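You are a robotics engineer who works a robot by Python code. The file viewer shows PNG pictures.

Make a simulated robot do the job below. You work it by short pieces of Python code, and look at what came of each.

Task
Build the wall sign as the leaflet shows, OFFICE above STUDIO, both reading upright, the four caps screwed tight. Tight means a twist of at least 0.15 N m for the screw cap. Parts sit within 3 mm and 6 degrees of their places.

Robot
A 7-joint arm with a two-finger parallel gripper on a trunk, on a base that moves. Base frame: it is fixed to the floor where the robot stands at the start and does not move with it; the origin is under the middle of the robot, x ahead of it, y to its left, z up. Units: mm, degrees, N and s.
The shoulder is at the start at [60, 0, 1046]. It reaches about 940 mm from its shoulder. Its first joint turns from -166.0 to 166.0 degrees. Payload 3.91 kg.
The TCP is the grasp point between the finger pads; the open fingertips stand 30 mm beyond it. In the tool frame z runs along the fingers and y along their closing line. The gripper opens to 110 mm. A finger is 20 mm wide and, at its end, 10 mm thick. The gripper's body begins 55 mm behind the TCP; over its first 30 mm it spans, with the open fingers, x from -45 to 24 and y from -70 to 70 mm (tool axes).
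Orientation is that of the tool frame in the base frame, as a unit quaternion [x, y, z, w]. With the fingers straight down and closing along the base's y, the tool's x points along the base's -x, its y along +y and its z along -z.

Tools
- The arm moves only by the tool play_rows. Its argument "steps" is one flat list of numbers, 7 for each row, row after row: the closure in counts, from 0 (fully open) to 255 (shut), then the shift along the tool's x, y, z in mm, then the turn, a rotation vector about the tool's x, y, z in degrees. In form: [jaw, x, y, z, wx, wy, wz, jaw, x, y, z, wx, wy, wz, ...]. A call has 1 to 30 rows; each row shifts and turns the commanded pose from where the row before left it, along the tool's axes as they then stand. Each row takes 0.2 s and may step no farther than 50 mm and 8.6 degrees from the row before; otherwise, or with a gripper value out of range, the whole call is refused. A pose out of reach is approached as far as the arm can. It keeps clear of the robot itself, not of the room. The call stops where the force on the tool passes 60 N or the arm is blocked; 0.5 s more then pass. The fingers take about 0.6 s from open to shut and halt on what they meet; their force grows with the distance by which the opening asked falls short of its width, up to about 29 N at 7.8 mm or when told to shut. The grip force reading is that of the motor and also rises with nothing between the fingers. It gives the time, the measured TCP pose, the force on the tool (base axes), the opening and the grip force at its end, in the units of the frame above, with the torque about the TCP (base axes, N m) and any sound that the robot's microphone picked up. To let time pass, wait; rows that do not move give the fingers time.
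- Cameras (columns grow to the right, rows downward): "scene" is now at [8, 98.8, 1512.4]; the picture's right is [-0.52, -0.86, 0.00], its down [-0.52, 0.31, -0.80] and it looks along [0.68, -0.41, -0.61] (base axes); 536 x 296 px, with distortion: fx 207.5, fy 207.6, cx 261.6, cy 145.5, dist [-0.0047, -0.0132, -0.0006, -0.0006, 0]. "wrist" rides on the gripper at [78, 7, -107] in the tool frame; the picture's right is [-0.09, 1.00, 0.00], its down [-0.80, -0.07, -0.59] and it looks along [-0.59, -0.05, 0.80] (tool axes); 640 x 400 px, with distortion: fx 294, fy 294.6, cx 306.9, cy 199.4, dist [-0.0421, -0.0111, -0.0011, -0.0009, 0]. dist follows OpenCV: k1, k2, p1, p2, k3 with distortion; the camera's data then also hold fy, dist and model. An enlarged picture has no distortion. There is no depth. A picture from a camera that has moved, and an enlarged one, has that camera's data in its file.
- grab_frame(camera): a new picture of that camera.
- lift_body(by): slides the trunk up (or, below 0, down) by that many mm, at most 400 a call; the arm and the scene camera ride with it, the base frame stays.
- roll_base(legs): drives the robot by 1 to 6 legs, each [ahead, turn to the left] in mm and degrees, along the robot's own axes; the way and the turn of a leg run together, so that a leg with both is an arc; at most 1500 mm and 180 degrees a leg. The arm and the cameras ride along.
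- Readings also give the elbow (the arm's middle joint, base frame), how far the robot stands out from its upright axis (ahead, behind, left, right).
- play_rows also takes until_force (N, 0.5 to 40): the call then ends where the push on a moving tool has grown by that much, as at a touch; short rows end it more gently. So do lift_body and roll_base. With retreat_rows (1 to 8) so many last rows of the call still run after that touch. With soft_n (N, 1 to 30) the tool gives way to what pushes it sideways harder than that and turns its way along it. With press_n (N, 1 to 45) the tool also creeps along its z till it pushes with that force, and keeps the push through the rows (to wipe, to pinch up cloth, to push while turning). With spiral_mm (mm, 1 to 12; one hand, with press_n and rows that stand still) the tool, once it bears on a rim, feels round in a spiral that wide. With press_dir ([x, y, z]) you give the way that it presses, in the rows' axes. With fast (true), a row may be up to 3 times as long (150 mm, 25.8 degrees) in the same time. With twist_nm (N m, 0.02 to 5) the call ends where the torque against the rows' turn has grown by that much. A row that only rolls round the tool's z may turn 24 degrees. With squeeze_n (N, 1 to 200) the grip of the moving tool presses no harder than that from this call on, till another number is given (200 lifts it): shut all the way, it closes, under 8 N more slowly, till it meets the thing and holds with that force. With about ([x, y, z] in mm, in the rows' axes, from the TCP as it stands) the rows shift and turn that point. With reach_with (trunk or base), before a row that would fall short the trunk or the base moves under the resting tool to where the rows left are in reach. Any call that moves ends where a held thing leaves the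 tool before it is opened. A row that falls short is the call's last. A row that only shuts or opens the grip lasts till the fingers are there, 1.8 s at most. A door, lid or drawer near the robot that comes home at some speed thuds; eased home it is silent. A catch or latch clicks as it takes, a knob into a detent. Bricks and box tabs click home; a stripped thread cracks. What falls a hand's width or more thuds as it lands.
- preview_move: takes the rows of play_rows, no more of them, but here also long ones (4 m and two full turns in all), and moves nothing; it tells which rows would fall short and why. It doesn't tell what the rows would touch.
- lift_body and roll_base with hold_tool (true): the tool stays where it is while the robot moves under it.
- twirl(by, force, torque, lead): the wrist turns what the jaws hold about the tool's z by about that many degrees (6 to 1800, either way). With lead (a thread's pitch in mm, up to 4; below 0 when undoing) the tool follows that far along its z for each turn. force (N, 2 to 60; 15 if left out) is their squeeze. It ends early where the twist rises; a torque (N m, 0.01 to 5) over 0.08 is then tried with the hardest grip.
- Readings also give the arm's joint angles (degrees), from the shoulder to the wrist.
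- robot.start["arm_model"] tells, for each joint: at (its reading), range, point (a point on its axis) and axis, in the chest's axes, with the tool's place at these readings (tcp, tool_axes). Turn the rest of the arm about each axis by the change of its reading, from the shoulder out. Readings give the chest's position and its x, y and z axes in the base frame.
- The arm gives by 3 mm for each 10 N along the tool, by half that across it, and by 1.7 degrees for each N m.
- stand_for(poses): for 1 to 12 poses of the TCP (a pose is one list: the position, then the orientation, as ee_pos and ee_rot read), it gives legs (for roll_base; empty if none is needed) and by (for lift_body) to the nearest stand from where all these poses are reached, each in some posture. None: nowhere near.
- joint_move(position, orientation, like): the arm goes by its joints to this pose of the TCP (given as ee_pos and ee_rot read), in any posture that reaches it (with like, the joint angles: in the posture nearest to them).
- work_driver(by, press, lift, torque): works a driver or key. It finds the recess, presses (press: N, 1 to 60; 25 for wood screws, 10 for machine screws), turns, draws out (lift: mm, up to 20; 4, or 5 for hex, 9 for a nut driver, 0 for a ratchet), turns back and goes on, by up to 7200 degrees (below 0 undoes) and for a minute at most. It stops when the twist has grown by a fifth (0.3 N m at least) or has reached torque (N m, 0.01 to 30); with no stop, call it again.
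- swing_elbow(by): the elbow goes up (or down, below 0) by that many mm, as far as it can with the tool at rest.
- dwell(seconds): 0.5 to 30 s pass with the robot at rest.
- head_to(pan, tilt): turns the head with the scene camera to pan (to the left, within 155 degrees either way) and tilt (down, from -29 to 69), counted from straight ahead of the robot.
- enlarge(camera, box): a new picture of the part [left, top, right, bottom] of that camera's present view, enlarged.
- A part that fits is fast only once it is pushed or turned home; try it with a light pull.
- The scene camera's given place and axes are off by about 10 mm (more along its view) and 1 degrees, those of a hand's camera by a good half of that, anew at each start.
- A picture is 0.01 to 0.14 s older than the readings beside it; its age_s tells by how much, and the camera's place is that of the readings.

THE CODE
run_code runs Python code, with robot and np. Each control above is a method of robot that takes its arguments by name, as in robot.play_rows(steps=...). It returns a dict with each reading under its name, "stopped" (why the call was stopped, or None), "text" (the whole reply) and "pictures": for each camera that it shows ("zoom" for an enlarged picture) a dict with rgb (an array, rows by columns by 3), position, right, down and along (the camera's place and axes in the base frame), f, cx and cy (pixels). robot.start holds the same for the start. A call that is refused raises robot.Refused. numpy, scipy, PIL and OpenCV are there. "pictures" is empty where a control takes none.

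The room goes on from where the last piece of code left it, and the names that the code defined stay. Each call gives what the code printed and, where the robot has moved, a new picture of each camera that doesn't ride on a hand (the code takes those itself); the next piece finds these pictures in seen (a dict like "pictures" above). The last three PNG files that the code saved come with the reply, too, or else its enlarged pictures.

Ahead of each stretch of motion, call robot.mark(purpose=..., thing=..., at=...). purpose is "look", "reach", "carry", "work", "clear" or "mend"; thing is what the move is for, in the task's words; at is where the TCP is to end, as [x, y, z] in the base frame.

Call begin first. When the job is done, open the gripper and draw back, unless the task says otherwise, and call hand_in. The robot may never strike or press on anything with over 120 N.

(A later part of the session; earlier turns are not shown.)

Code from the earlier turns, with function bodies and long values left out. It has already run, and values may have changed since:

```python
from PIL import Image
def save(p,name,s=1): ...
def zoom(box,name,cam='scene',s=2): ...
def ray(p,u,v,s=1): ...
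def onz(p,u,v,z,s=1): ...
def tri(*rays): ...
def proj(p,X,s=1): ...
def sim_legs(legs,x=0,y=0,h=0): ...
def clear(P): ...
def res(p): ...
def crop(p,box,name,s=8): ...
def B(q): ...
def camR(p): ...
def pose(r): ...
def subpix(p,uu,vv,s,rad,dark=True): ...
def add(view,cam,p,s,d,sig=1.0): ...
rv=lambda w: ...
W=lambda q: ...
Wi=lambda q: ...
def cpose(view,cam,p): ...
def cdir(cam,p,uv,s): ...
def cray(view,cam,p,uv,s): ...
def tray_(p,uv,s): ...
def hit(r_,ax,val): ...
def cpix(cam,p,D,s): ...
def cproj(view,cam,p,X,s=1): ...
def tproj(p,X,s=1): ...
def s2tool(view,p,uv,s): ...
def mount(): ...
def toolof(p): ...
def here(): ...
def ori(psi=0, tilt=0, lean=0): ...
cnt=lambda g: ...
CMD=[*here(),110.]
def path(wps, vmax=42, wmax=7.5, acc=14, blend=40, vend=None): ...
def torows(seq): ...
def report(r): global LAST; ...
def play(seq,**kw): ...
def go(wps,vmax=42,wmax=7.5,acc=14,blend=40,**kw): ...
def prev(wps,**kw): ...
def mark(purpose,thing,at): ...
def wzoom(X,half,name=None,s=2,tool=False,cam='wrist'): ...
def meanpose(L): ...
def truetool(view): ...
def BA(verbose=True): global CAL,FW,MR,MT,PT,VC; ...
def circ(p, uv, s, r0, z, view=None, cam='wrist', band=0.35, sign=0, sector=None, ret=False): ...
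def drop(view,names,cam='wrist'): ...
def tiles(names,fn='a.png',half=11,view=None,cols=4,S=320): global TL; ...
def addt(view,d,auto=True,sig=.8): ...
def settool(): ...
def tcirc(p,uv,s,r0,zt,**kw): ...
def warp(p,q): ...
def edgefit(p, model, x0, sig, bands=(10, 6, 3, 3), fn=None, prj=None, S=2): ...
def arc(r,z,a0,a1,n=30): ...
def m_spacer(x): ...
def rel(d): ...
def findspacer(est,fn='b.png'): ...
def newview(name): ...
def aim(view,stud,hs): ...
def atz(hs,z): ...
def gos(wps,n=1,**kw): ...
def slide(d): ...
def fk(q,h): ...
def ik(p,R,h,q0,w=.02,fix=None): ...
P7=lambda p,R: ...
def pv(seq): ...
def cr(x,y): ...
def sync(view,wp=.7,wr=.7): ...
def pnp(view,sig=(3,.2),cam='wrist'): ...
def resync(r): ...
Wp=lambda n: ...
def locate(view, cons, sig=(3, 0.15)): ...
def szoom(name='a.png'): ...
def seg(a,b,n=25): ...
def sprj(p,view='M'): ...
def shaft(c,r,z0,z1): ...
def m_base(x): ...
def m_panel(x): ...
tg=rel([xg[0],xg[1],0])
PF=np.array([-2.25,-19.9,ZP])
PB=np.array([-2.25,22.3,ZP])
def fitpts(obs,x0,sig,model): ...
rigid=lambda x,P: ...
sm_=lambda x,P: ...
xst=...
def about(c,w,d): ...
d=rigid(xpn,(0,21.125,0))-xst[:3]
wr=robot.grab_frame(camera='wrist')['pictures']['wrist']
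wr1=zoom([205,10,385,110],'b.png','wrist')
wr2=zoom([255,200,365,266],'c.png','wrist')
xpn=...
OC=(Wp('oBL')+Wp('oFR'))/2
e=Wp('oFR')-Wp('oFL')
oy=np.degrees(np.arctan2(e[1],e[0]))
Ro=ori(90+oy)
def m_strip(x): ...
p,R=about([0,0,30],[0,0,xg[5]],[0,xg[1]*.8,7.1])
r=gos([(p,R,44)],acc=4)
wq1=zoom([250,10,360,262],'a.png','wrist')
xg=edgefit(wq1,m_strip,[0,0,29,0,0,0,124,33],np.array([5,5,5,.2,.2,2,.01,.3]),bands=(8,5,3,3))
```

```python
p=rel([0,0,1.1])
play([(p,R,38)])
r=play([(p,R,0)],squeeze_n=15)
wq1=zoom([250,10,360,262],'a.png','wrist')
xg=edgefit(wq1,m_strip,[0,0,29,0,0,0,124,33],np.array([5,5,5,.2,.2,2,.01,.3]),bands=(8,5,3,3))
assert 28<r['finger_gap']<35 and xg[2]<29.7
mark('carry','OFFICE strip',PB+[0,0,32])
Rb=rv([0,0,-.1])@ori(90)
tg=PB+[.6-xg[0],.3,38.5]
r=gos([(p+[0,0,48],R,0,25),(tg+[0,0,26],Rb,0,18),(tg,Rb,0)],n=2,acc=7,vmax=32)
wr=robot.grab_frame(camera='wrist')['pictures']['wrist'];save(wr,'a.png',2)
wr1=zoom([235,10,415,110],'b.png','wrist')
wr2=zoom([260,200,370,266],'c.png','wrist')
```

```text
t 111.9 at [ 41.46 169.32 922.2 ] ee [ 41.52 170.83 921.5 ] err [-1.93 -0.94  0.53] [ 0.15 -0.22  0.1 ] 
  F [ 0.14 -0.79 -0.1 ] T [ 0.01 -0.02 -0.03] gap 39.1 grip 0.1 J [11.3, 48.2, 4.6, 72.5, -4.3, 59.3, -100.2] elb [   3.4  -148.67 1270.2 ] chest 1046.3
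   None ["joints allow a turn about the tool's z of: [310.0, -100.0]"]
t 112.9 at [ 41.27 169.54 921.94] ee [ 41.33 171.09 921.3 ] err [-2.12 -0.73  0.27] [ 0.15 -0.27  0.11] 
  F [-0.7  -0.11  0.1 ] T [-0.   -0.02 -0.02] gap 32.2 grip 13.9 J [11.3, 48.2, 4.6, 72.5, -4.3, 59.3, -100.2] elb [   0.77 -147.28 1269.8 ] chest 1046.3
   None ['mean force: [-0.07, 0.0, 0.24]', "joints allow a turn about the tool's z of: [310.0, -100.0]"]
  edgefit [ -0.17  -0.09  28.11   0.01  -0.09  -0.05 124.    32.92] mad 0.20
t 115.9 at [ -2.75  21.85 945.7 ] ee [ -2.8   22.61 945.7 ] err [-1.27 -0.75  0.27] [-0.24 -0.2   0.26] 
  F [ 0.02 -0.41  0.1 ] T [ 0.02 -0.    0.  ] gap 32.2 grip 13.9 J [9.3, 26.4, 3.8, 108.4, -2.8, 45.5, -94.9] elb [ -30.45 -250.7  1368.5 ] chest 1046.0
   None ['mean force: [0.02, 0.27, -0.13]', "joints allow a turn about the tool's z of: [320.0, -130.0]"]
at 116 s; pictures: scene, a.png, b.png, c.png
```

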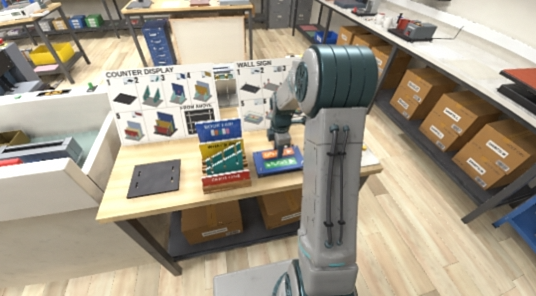

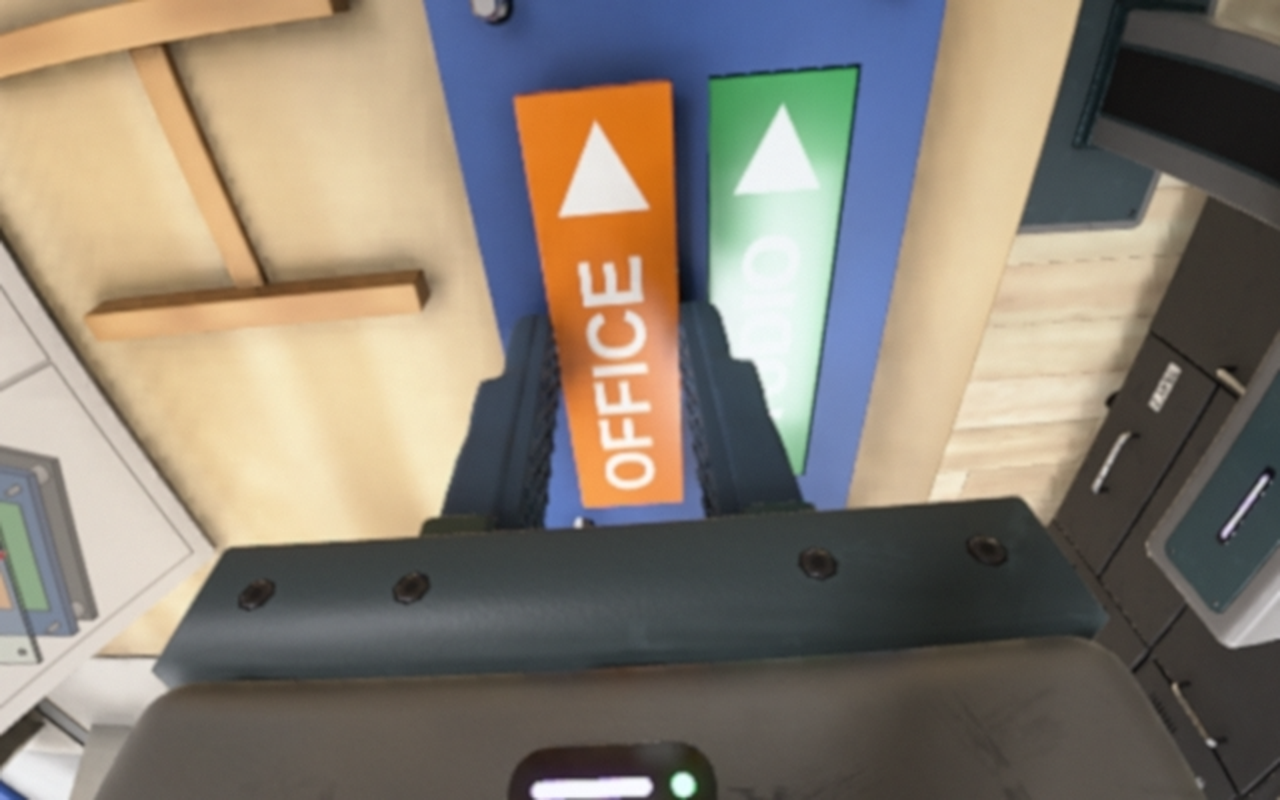

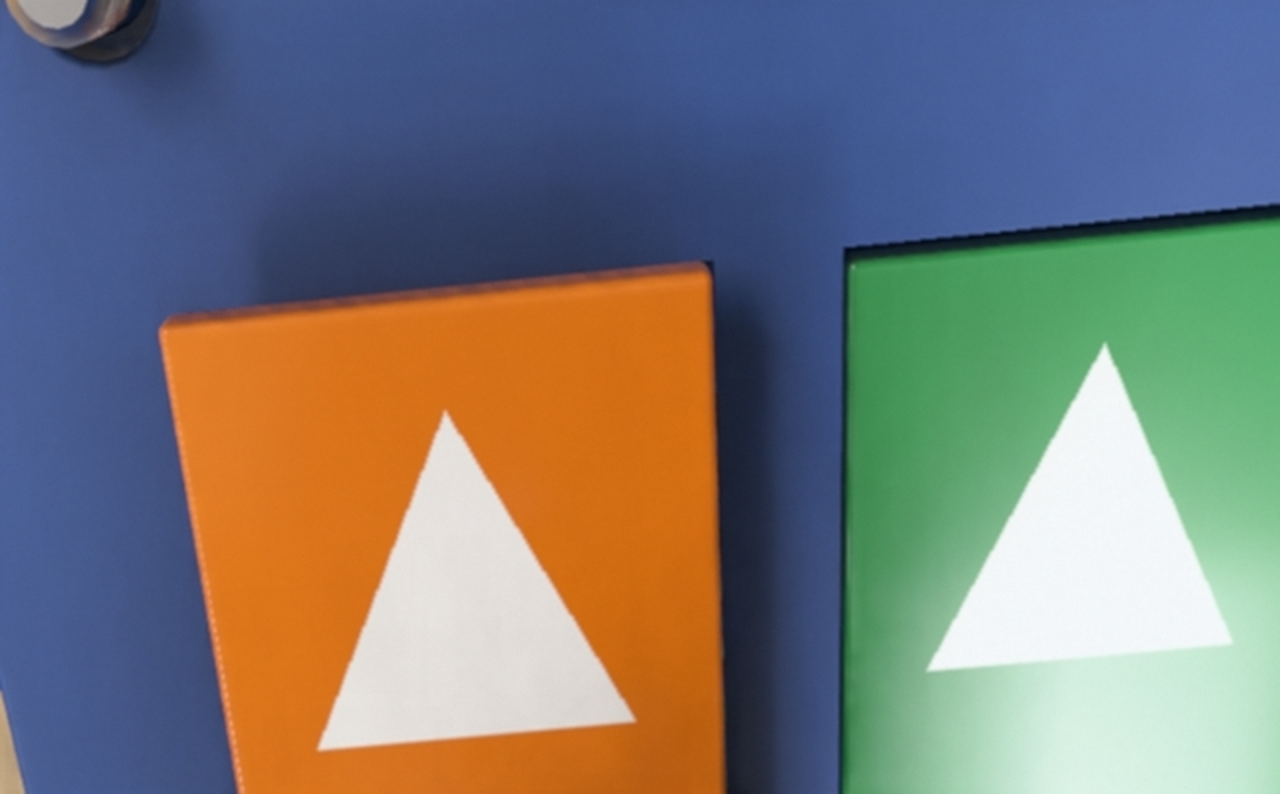

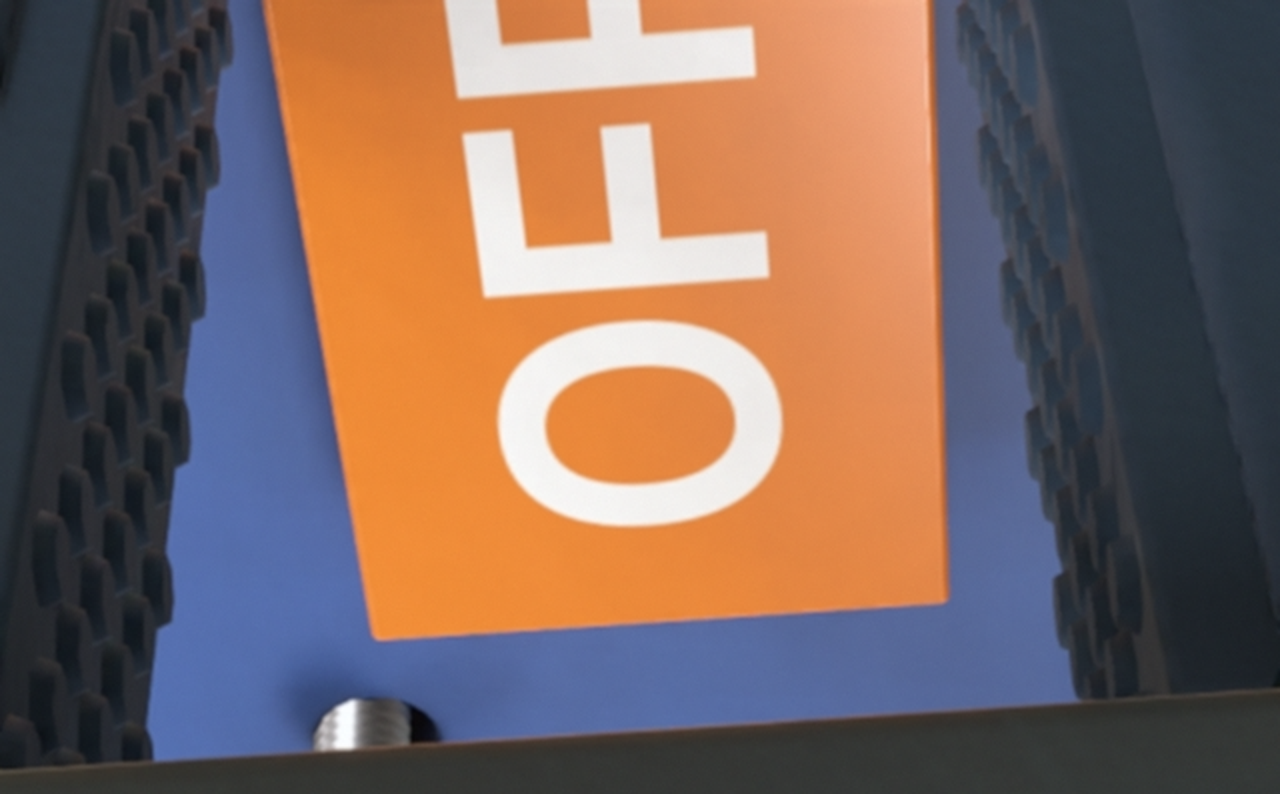

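```python
wr3=zoom([375,10,481,76],'a.png','wrist')
wr4=zoom([350,195,456,261],'b.png','wrist')
```

```text
at 116 s; pictures: a.png, b.png
```

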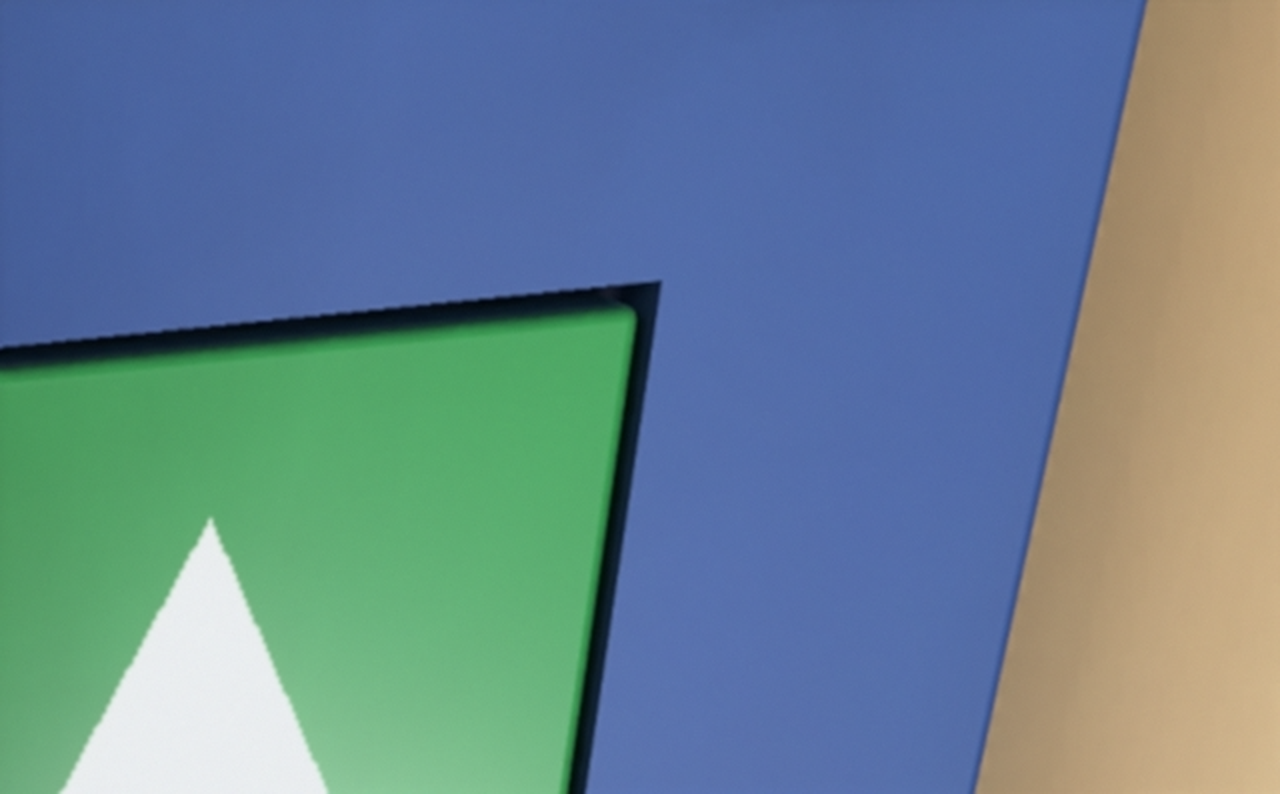

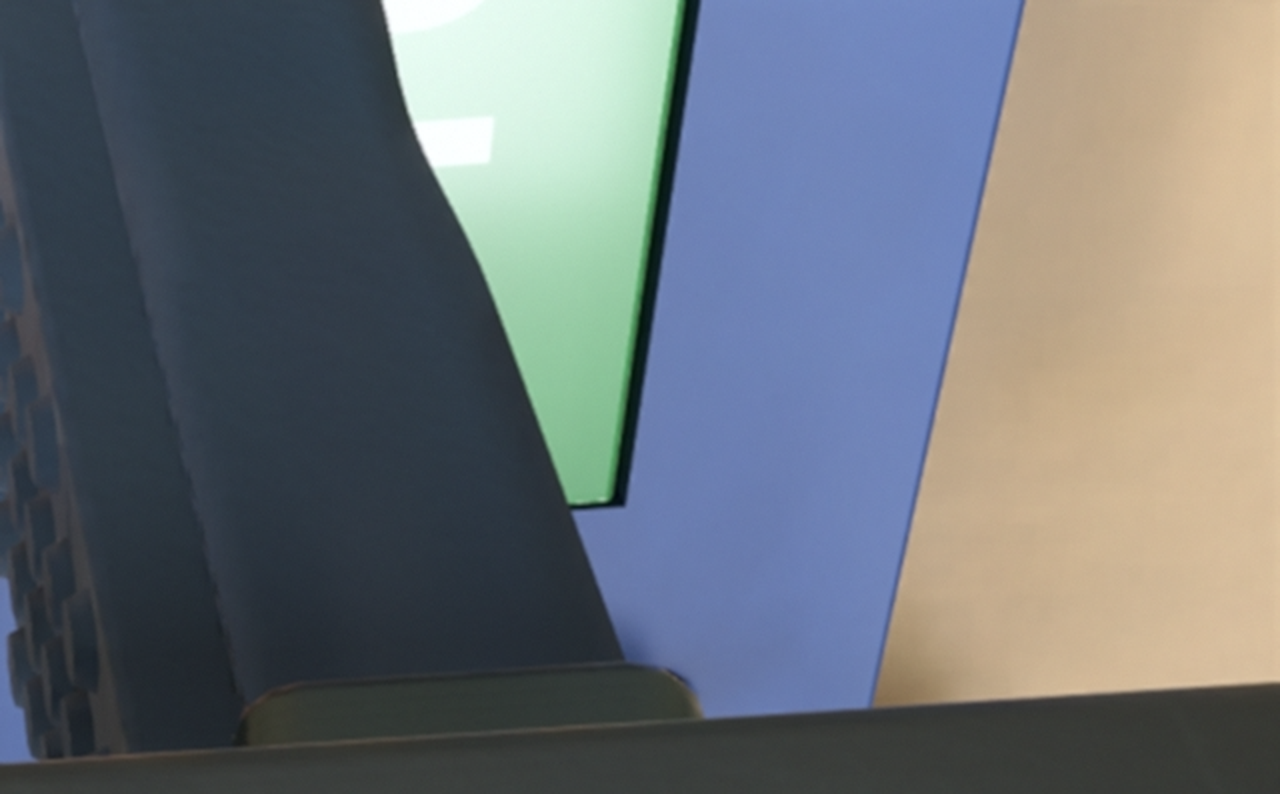

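```python
xpn=fitpts([(wr1,(714,261),(62.75,-4.05,0)),(wr1,(843,248),(62.75,4.05,0)),(wr3,(662,280),(62.75,38.2,0)),(wr4,(626,506),(-62.75,38.2,0))],[0,21,38,0,0,0],np.array([9,9,9,.25,.25,3]),rigid)
xst=fitpts([(wr1,(159,329),(1,-1,0)),(wr1,(711,273),(1,1,0)),(wr2,(948,602),(-1,1,0)),(wr2,(373,641),(-1,-1,0))],[0,0,28,0,0,0,123.95,33.05],np.array([9,9,3,.4,.4,3,.1,.1]),sm_)
d=rigid(xpn,(0,-21.125,0))-xst[:3];dw=xpn[3:6]-xst[3:6];print('pocket - strip',d,dw)
p,R=about(xst[:3],[0,0,dw[2]],[d[0]*.7,d[1],d[2]-4.6])
r=gos([(p,R,0)],n=2,acc=3)
def four():
    global wr1,wr2,wr3,wr4
    wr1=zoom([235,10,415,110],'e.png','wrist');wr2=zoom([260,200,370,266],'e.png','wrist');wr3=zoom([375,10,481,76],'e.png','wrist');wr4=zoom([350,195,456,261],'e.png','wrist')
    save(wr1,'a.png',2);save(wr2,'b.png',2)
    Image.fromarray(np.hstack([wr3['rgb'][:,160:480],wr4['rgb'][:,160:480]])).resize((1280,794),Image.LANCZOS).save('c.png')
four()
```

```text
fit [-1.73 21.45 38.39  0.1  -0.12  0.04] res [-0.3 -0.5 -0.5 -0.4  0.3  0.7  0.3 -0.2]
  fit [ -0.13   0.    28.07   0.06  -0.28  -0.04 123.97  32.98] res [-0.2  0.   0.2  0.1  0.4 -0.  -0.4 -0.1]
pocket - strip [-1.59  0.32 10.28] [0.04 0.15 0.08]
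t 117.0 at [ -2.68  21.63 940.86] ee [ -1.66  22.33 940.4 ] err [-0.09 -0.65  1.11] [-0.23 -0.16  0.4 ] 
  F [0.93 0.39 1.  ] T [0.03 0.01 0.01] gap 32.2 grip 13.9 J [9.3, 26.9, 3.8, 108.8, -2.8, 44.7, -94.8] elb [ -30.12 -247.36 1367.4 ] chest 1046.0
   None ['mean force: [0.11, 0.18, 0.47]', "joints allow a turn about the tool's z of: [320.0, -130.0]"]
at 117 s; pictures: scene, a.png, b.png, c.png
```

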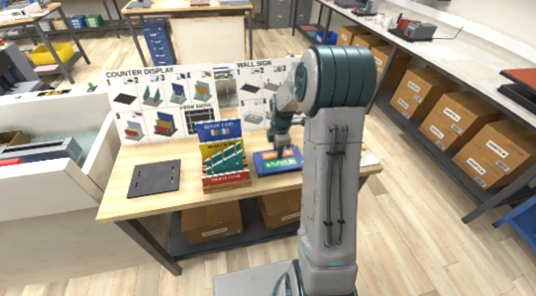

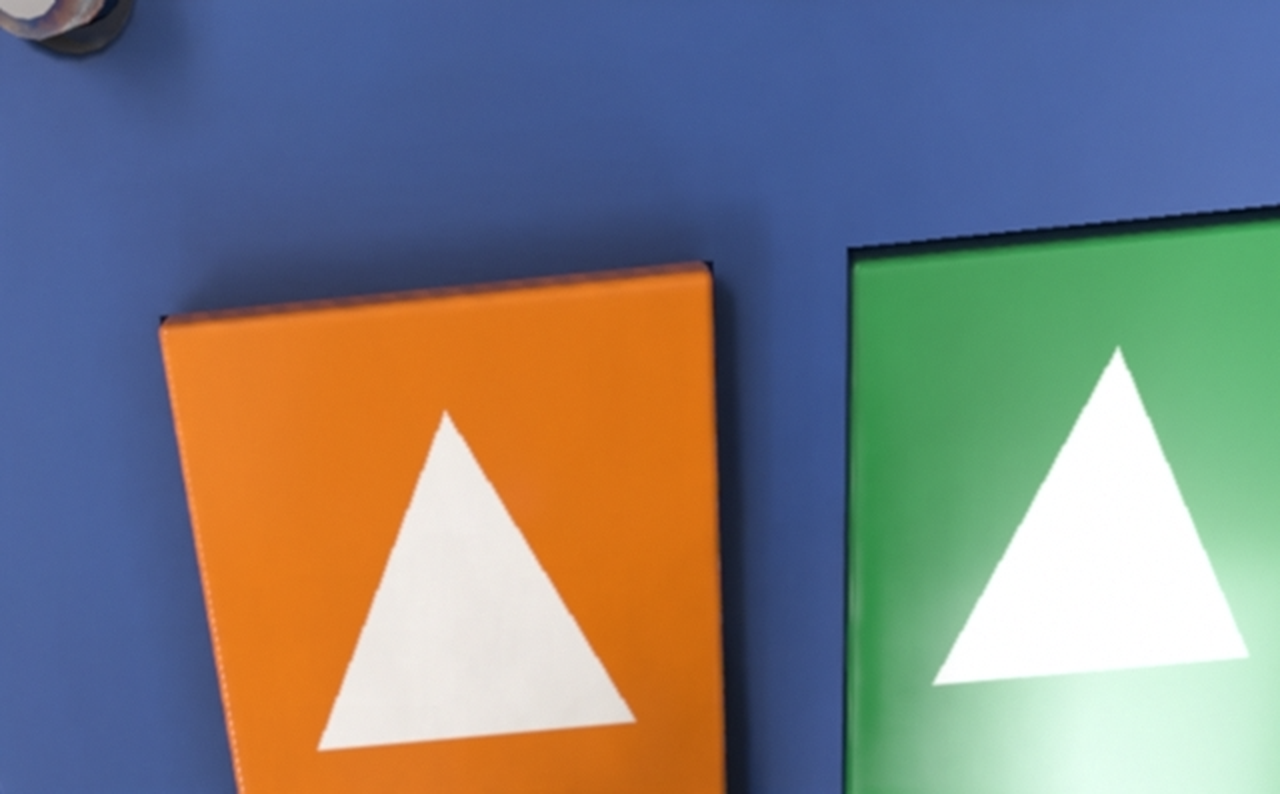

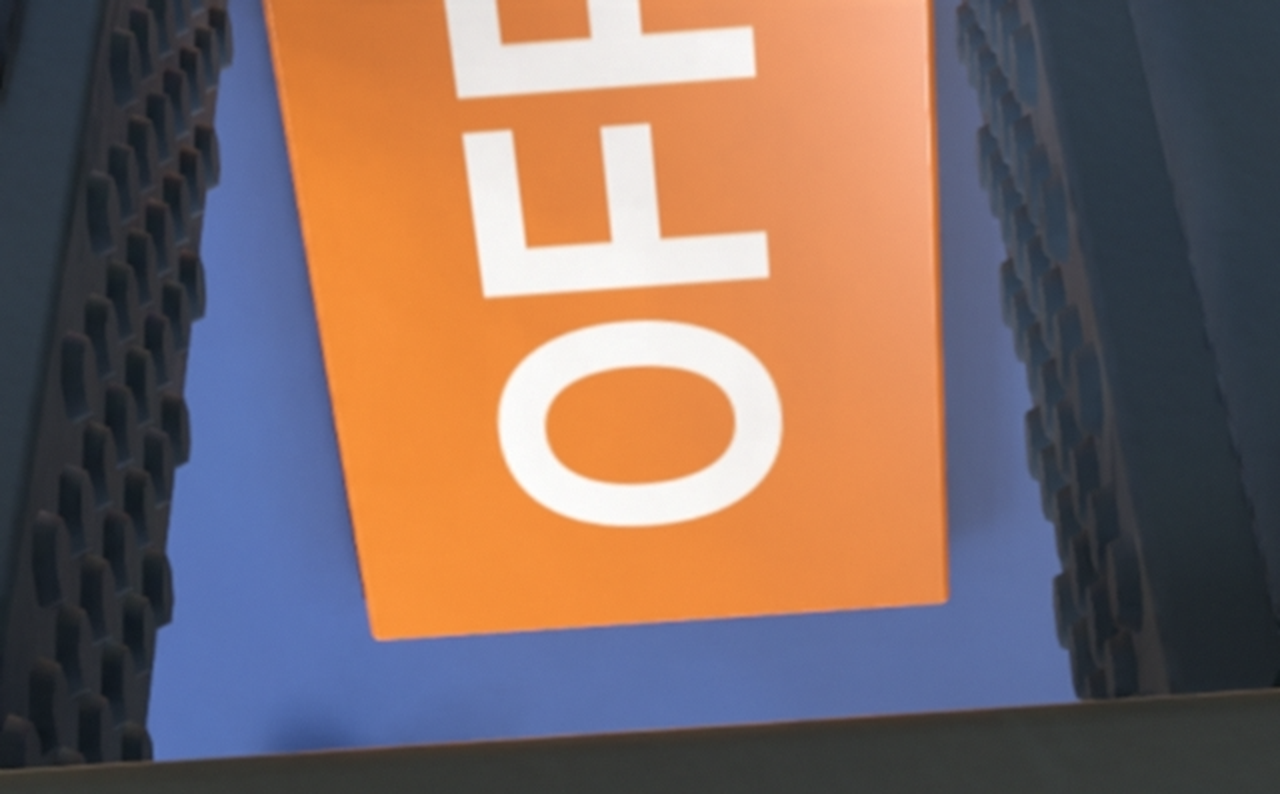

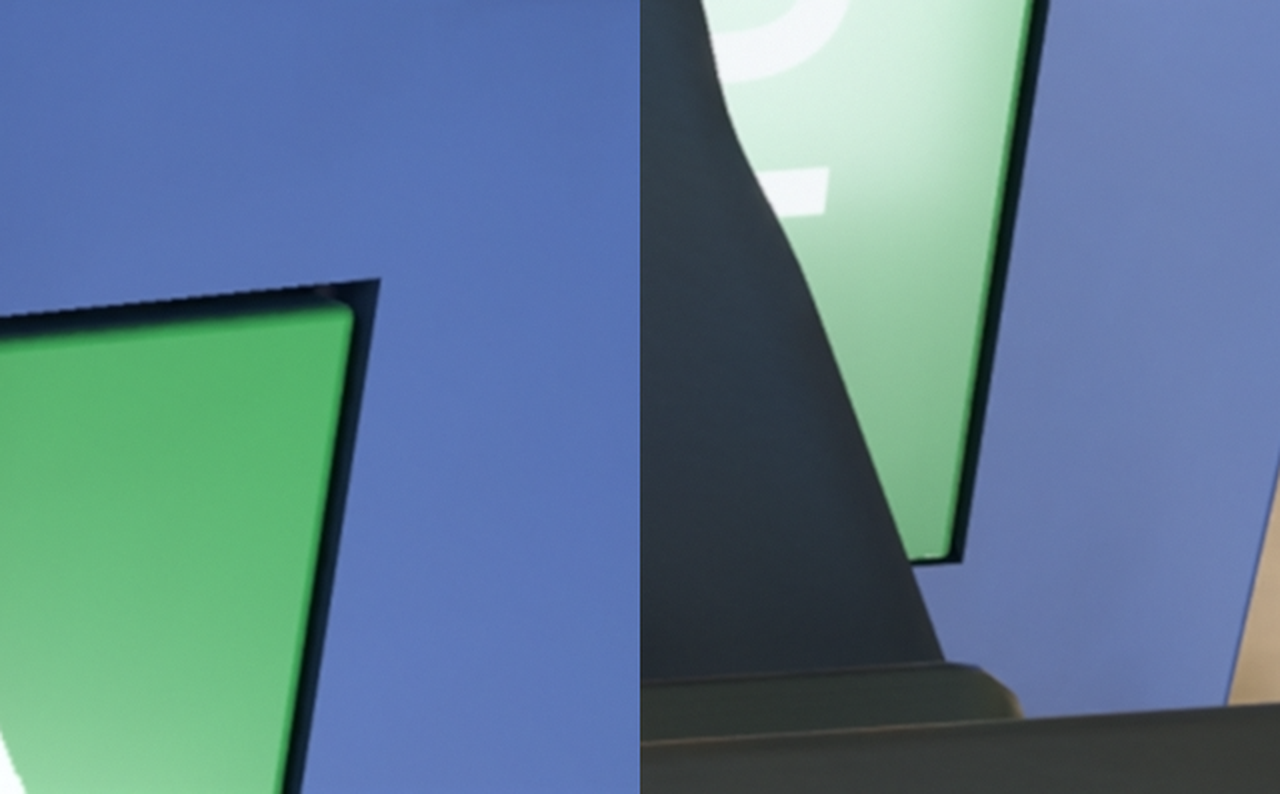

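```python
xpn=fitpts([(wr1,(714,261),(62.75,-4.05,0)),(wr1,(160,316),(62.75,-38.2,0)),(wr1,(847,248),(62.75,4.05,0)),(wr3,(382+320,277),(62.75,38.2,0)),(wr4,(963-320,563),(-62.75,38.2,0))],[0,21,38,0,0,0],np.array([9,9,9,.25,.25,3]),rigid)
d=rigid(xpn,(0,-21.125,0))-xst[:3];dw=xpn[3:6]-xst[3:6];print('pocket - strip',d,dw)
p=rel([d[0]*.75,d[1]*.7,-.3])
r=play([(p,CMD[1],0)]*2)
four()
```

```text
fit [-0.98 20.97 33.16  0.08 -0.17  0.07] res [-0.3 -0.3 -0.4 -0.3 -0.  -0.4  0.2  0.9  0.4 -0.3]
pocket - strip [-0.82 -0.15  5.06] [0.02 0.11 0.12]
t 117.5 at [ -3.04  21.93 940.14] ee [ -4.37  21.6  941.2 ] err [ 0.17 -0.46  0.09] [-0.21 -0.25  0.24] 
  F [ 0.11 -1.01 -0.3 ] T [ 0.01 -0.05  0.01] gap 32.2 grip 14.1 J [9.2, 26.9, 3.8, 108.8, -2.9, 44.7, -94.6] elb [ -31.18 -249.68 1367.6 ] chest 1046.0
   None ["joints allow a turn about the tool's z of: [320.0, -130.0]"]
at 118 s; pictures: scene, a.png, b.png, c.png
```

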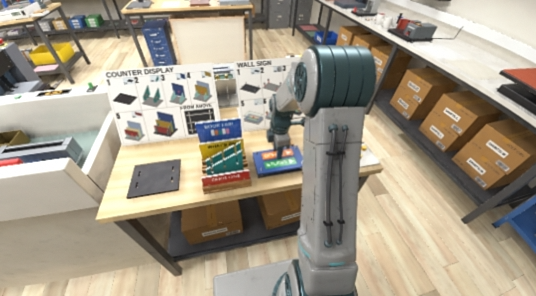

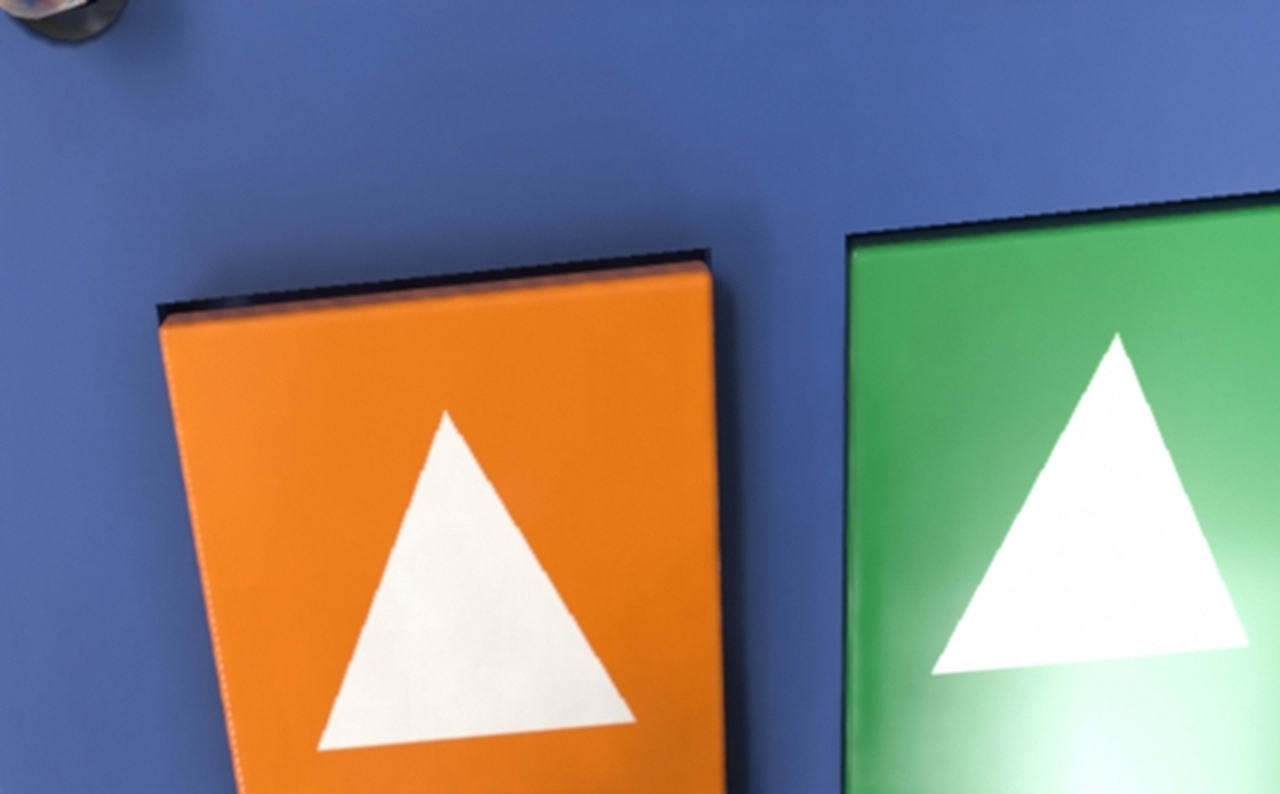

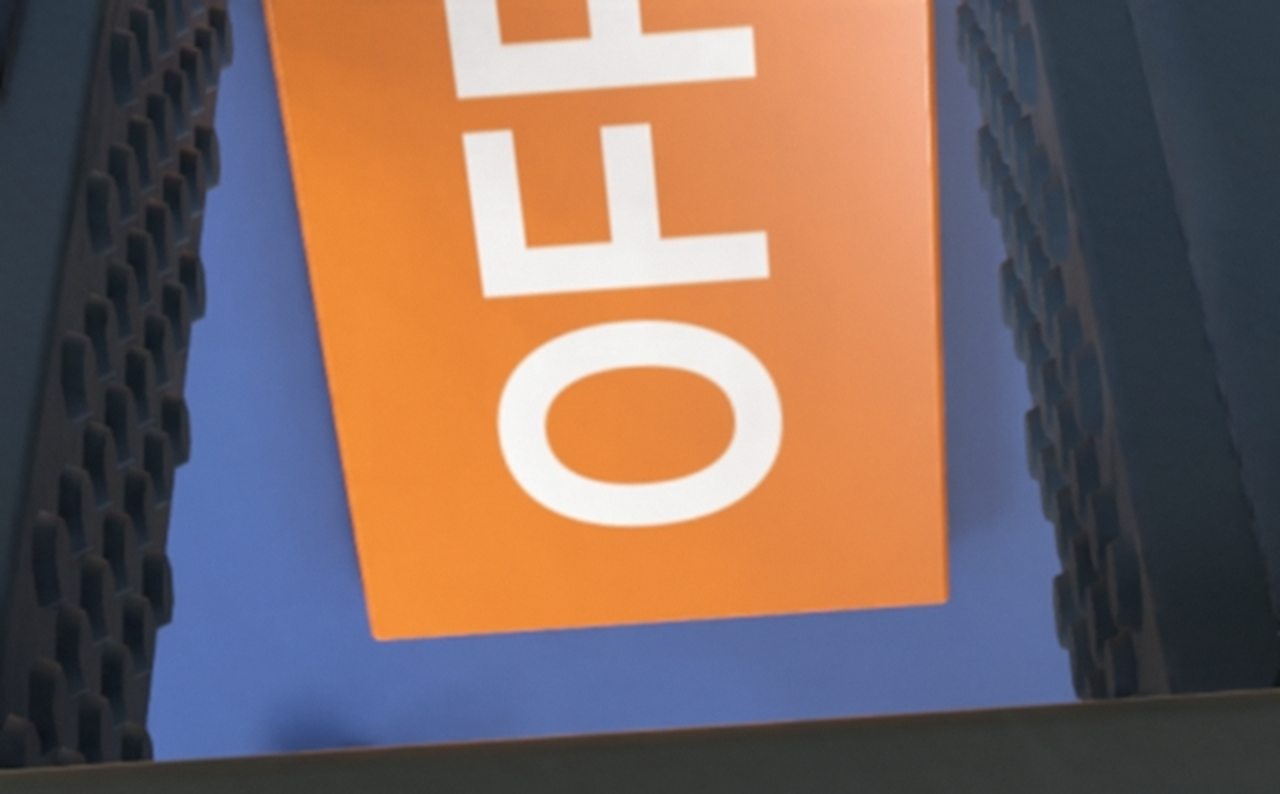

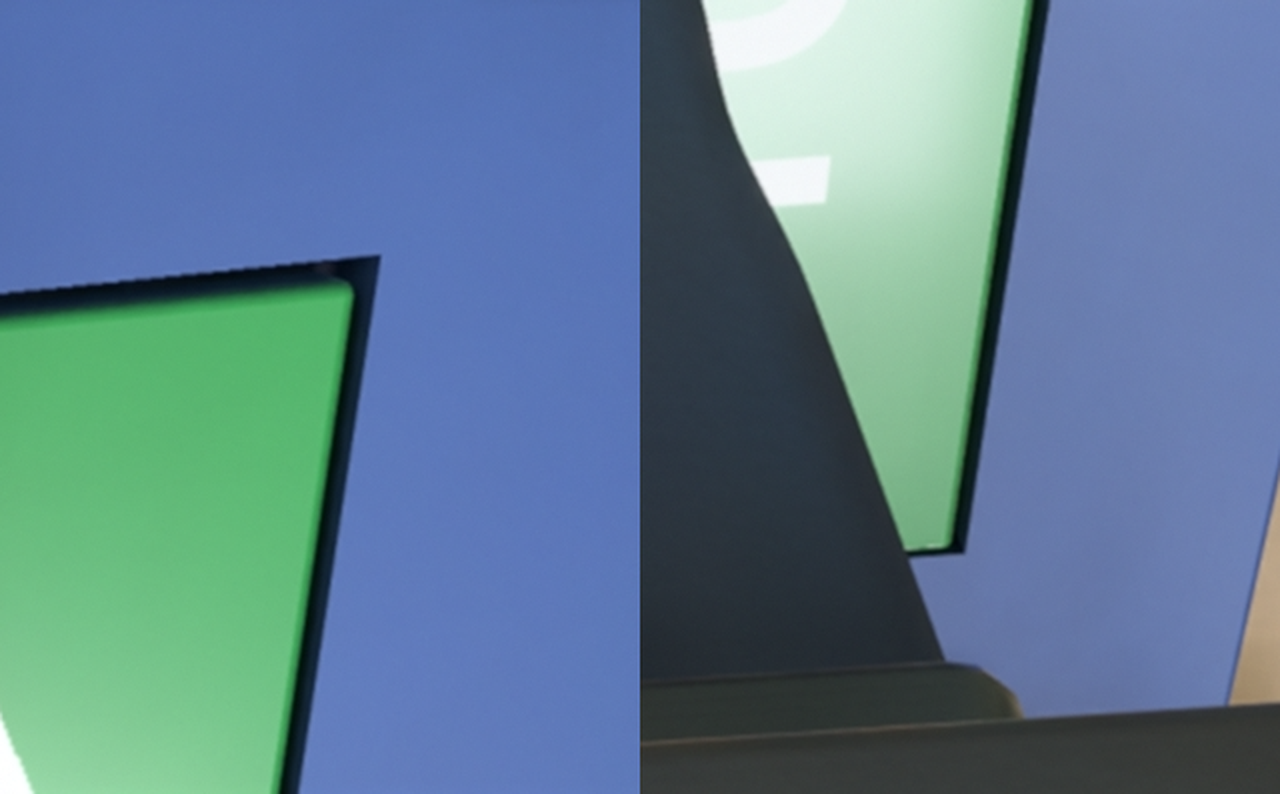

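```python
mark('clear','OFFICE strip',CMD[0]+[0,0,25])
r=play([(CMD[0],CMD[1],42)])
wr=robot.grab_frame(camera='wrist')['pictures']['wrist']
four();save(wr,'c.png',1.5)
```

```text
t 118.1 at [ -3.29  22.09 940.14] ee [ -4.62  21.73 941.2 ] err [-0.08 -0.29  0.09] [-0.2  -0.25  0.23] 
  F [0.53 1.   0.7 ] T [-0.   -0.03 -0.03] gap 42.2 grip 0.0 J [9.1, 26.9, 3.8, 108.8, -2.9, 44.7, -94.6] elb [ -31.18 -249.68 1367.6 ] chest 1046.0
   None ['mean force: [-0.3, 0.07, 0.5]', "joints allow a turn about the tool's z of: [320.0, -130.0]"]
at 118 s; pictures: scene, a.png, b.png, c.png
```

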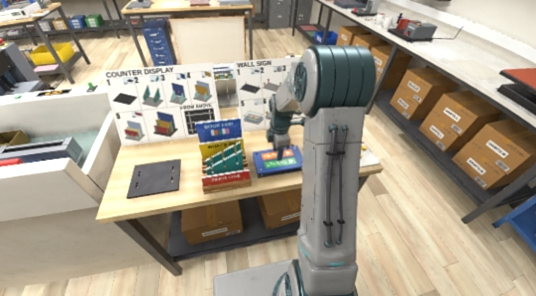

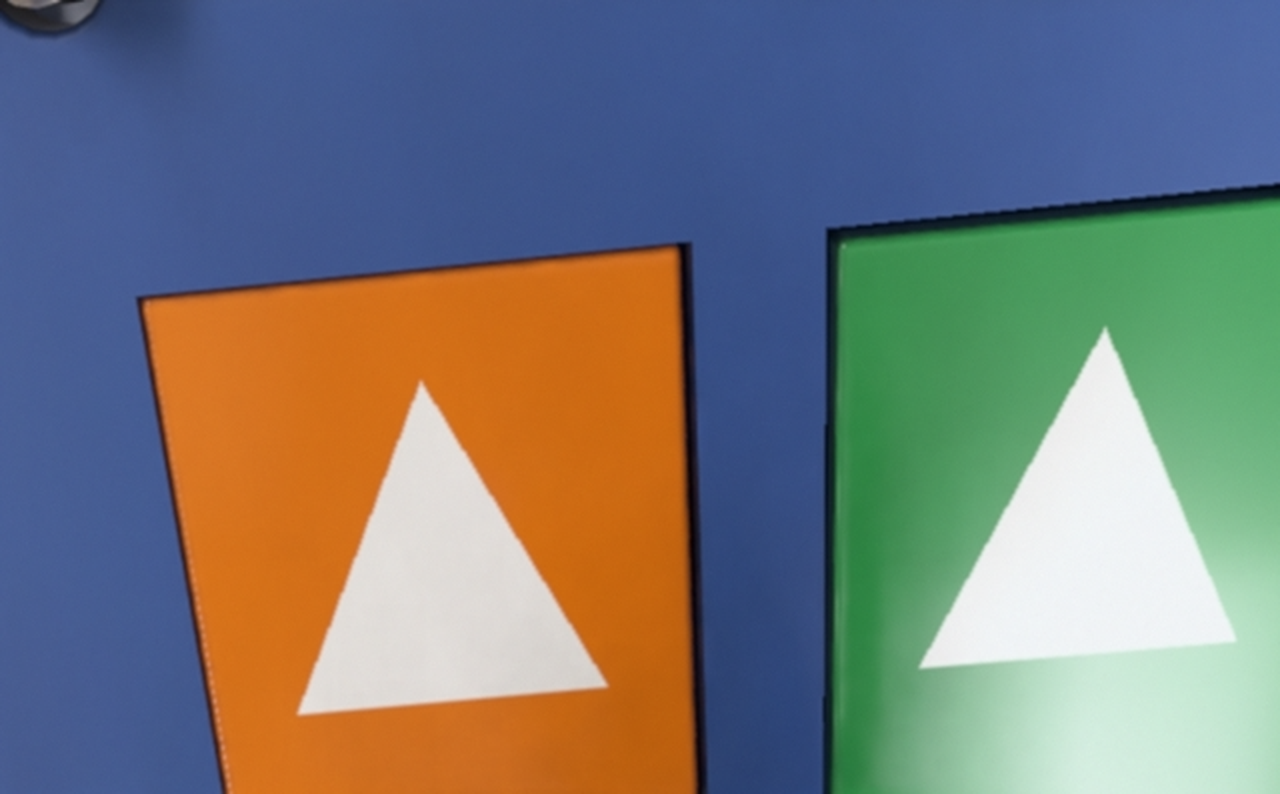

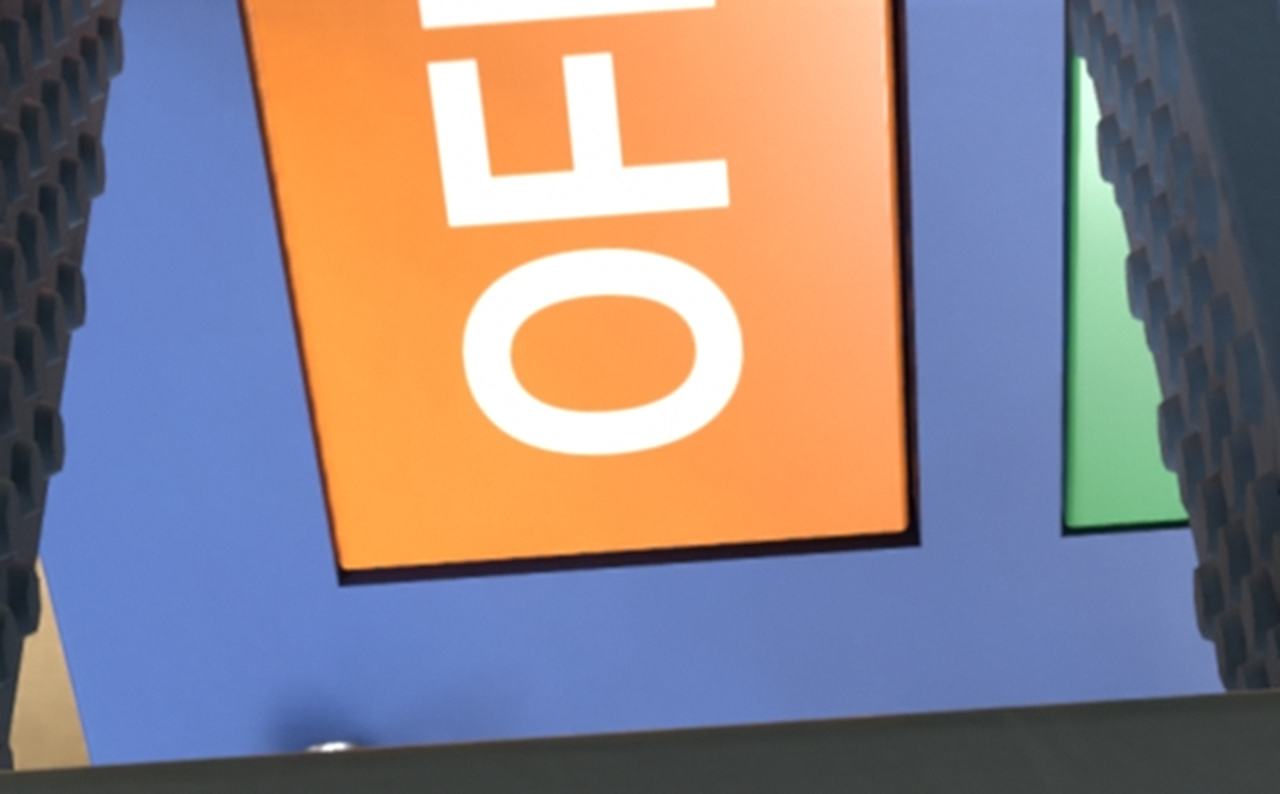

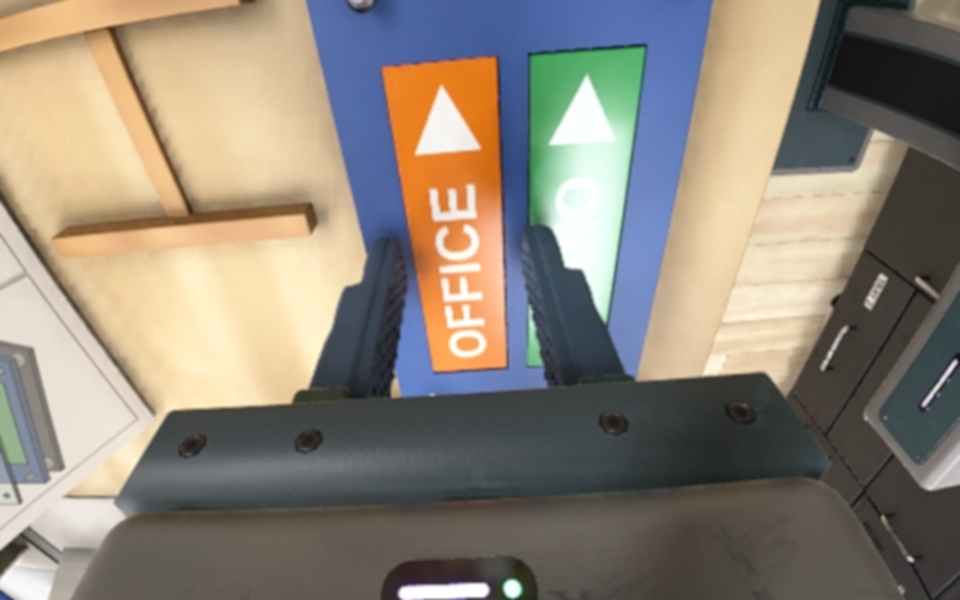

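```python
xpn=fitpts([(wr1,(692,242),(62.75,-4.05,0)),(wr1,(135,297),(62.75,-38.2,0)),(wr1,(826,228),(62.75,4.05,0)),(wr2,(921,546),(-62.75,-4.05,0)),(wr2,(338,587),(-62.75,-38.2,0)),(wr2,(1060,537),(-62.75,4.05,0))],[0,21,38,0,0,0],np.array([9,9,9,.25,.25,3]),rigid)
xs2=fitpts([(wr1,(143,302),(1,-1,0)),(wr1,(679,248),(1,1,0)),(wr2,(909,530),(-1,1,0)),(wr2,(341,571),(-1,-1,0))],[0,0,33,0,0,0,123.95,33.05],np.array([9,9,3,.6,.6,3,.1,.1]),sm_)
assert abs(xs2[2]-xpn[2])<.8
CMD[0]=PB+[0,0,33.3];CMD[1]=rv([-.1,-.2,.15])@CMD[1]
KT=np.array([299.4,83.3,1003.6]);Rk=ori(90)
mark('reach','clear cover',KT)
wps=[(CMD[0]+[0,0,50],CMD[1],42,35),(np.array([130,70,1062]),Rk,26,60),(KT+[0,0,56],Rk,26)]
r=gos(wps,acc=10)
newview('S')
ws=robot.grab_frame(camera='wrist')['pictures']['wrist'];save(ws,'a.png',2)
ws1=zoom([255,130,375,262],'b.png','wrist')
ws2=zoom([220,0,370,90],'c.png','wrist')
```

```text
fit [ 0.17 19.64 32.91  0.19 -0.19  0.13] res [ 0.  -0.1 -0.4 -0.   0.2  0.4  0.1  0.3 -0.5 -0.6  0.6  0. ]
  fit [  0.62  -1.66  33.24   0.41  -0.43   0.11 123.94  33.07] res [-0.3 -0.2  0.2  0.2 -0.3  0.2  0.4 -0.2]
t 121.3 at [ 297.2    83.68 1059.79] ee [ 298.84   82.4  1058.5 ] err [-2.2   0.38  0.19] [-0.14  0.15  0.03] 
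  F [ 0.03 -0.1   0.1 ] T [-0.05 -0.01 -0.02] gap 27.1 grip 0.0 J [33.9, 44.7, 1.5, 55.7, -1.0, 79.8, -123.4] elb [ 107.25 -209.91 1291.8 ] chest 1046.0
   None ["joints allow a turn about the tool's z of: [320.0, -60.0]"]
at 121 s; pictures: scene, a.png, b.png, c.png
```

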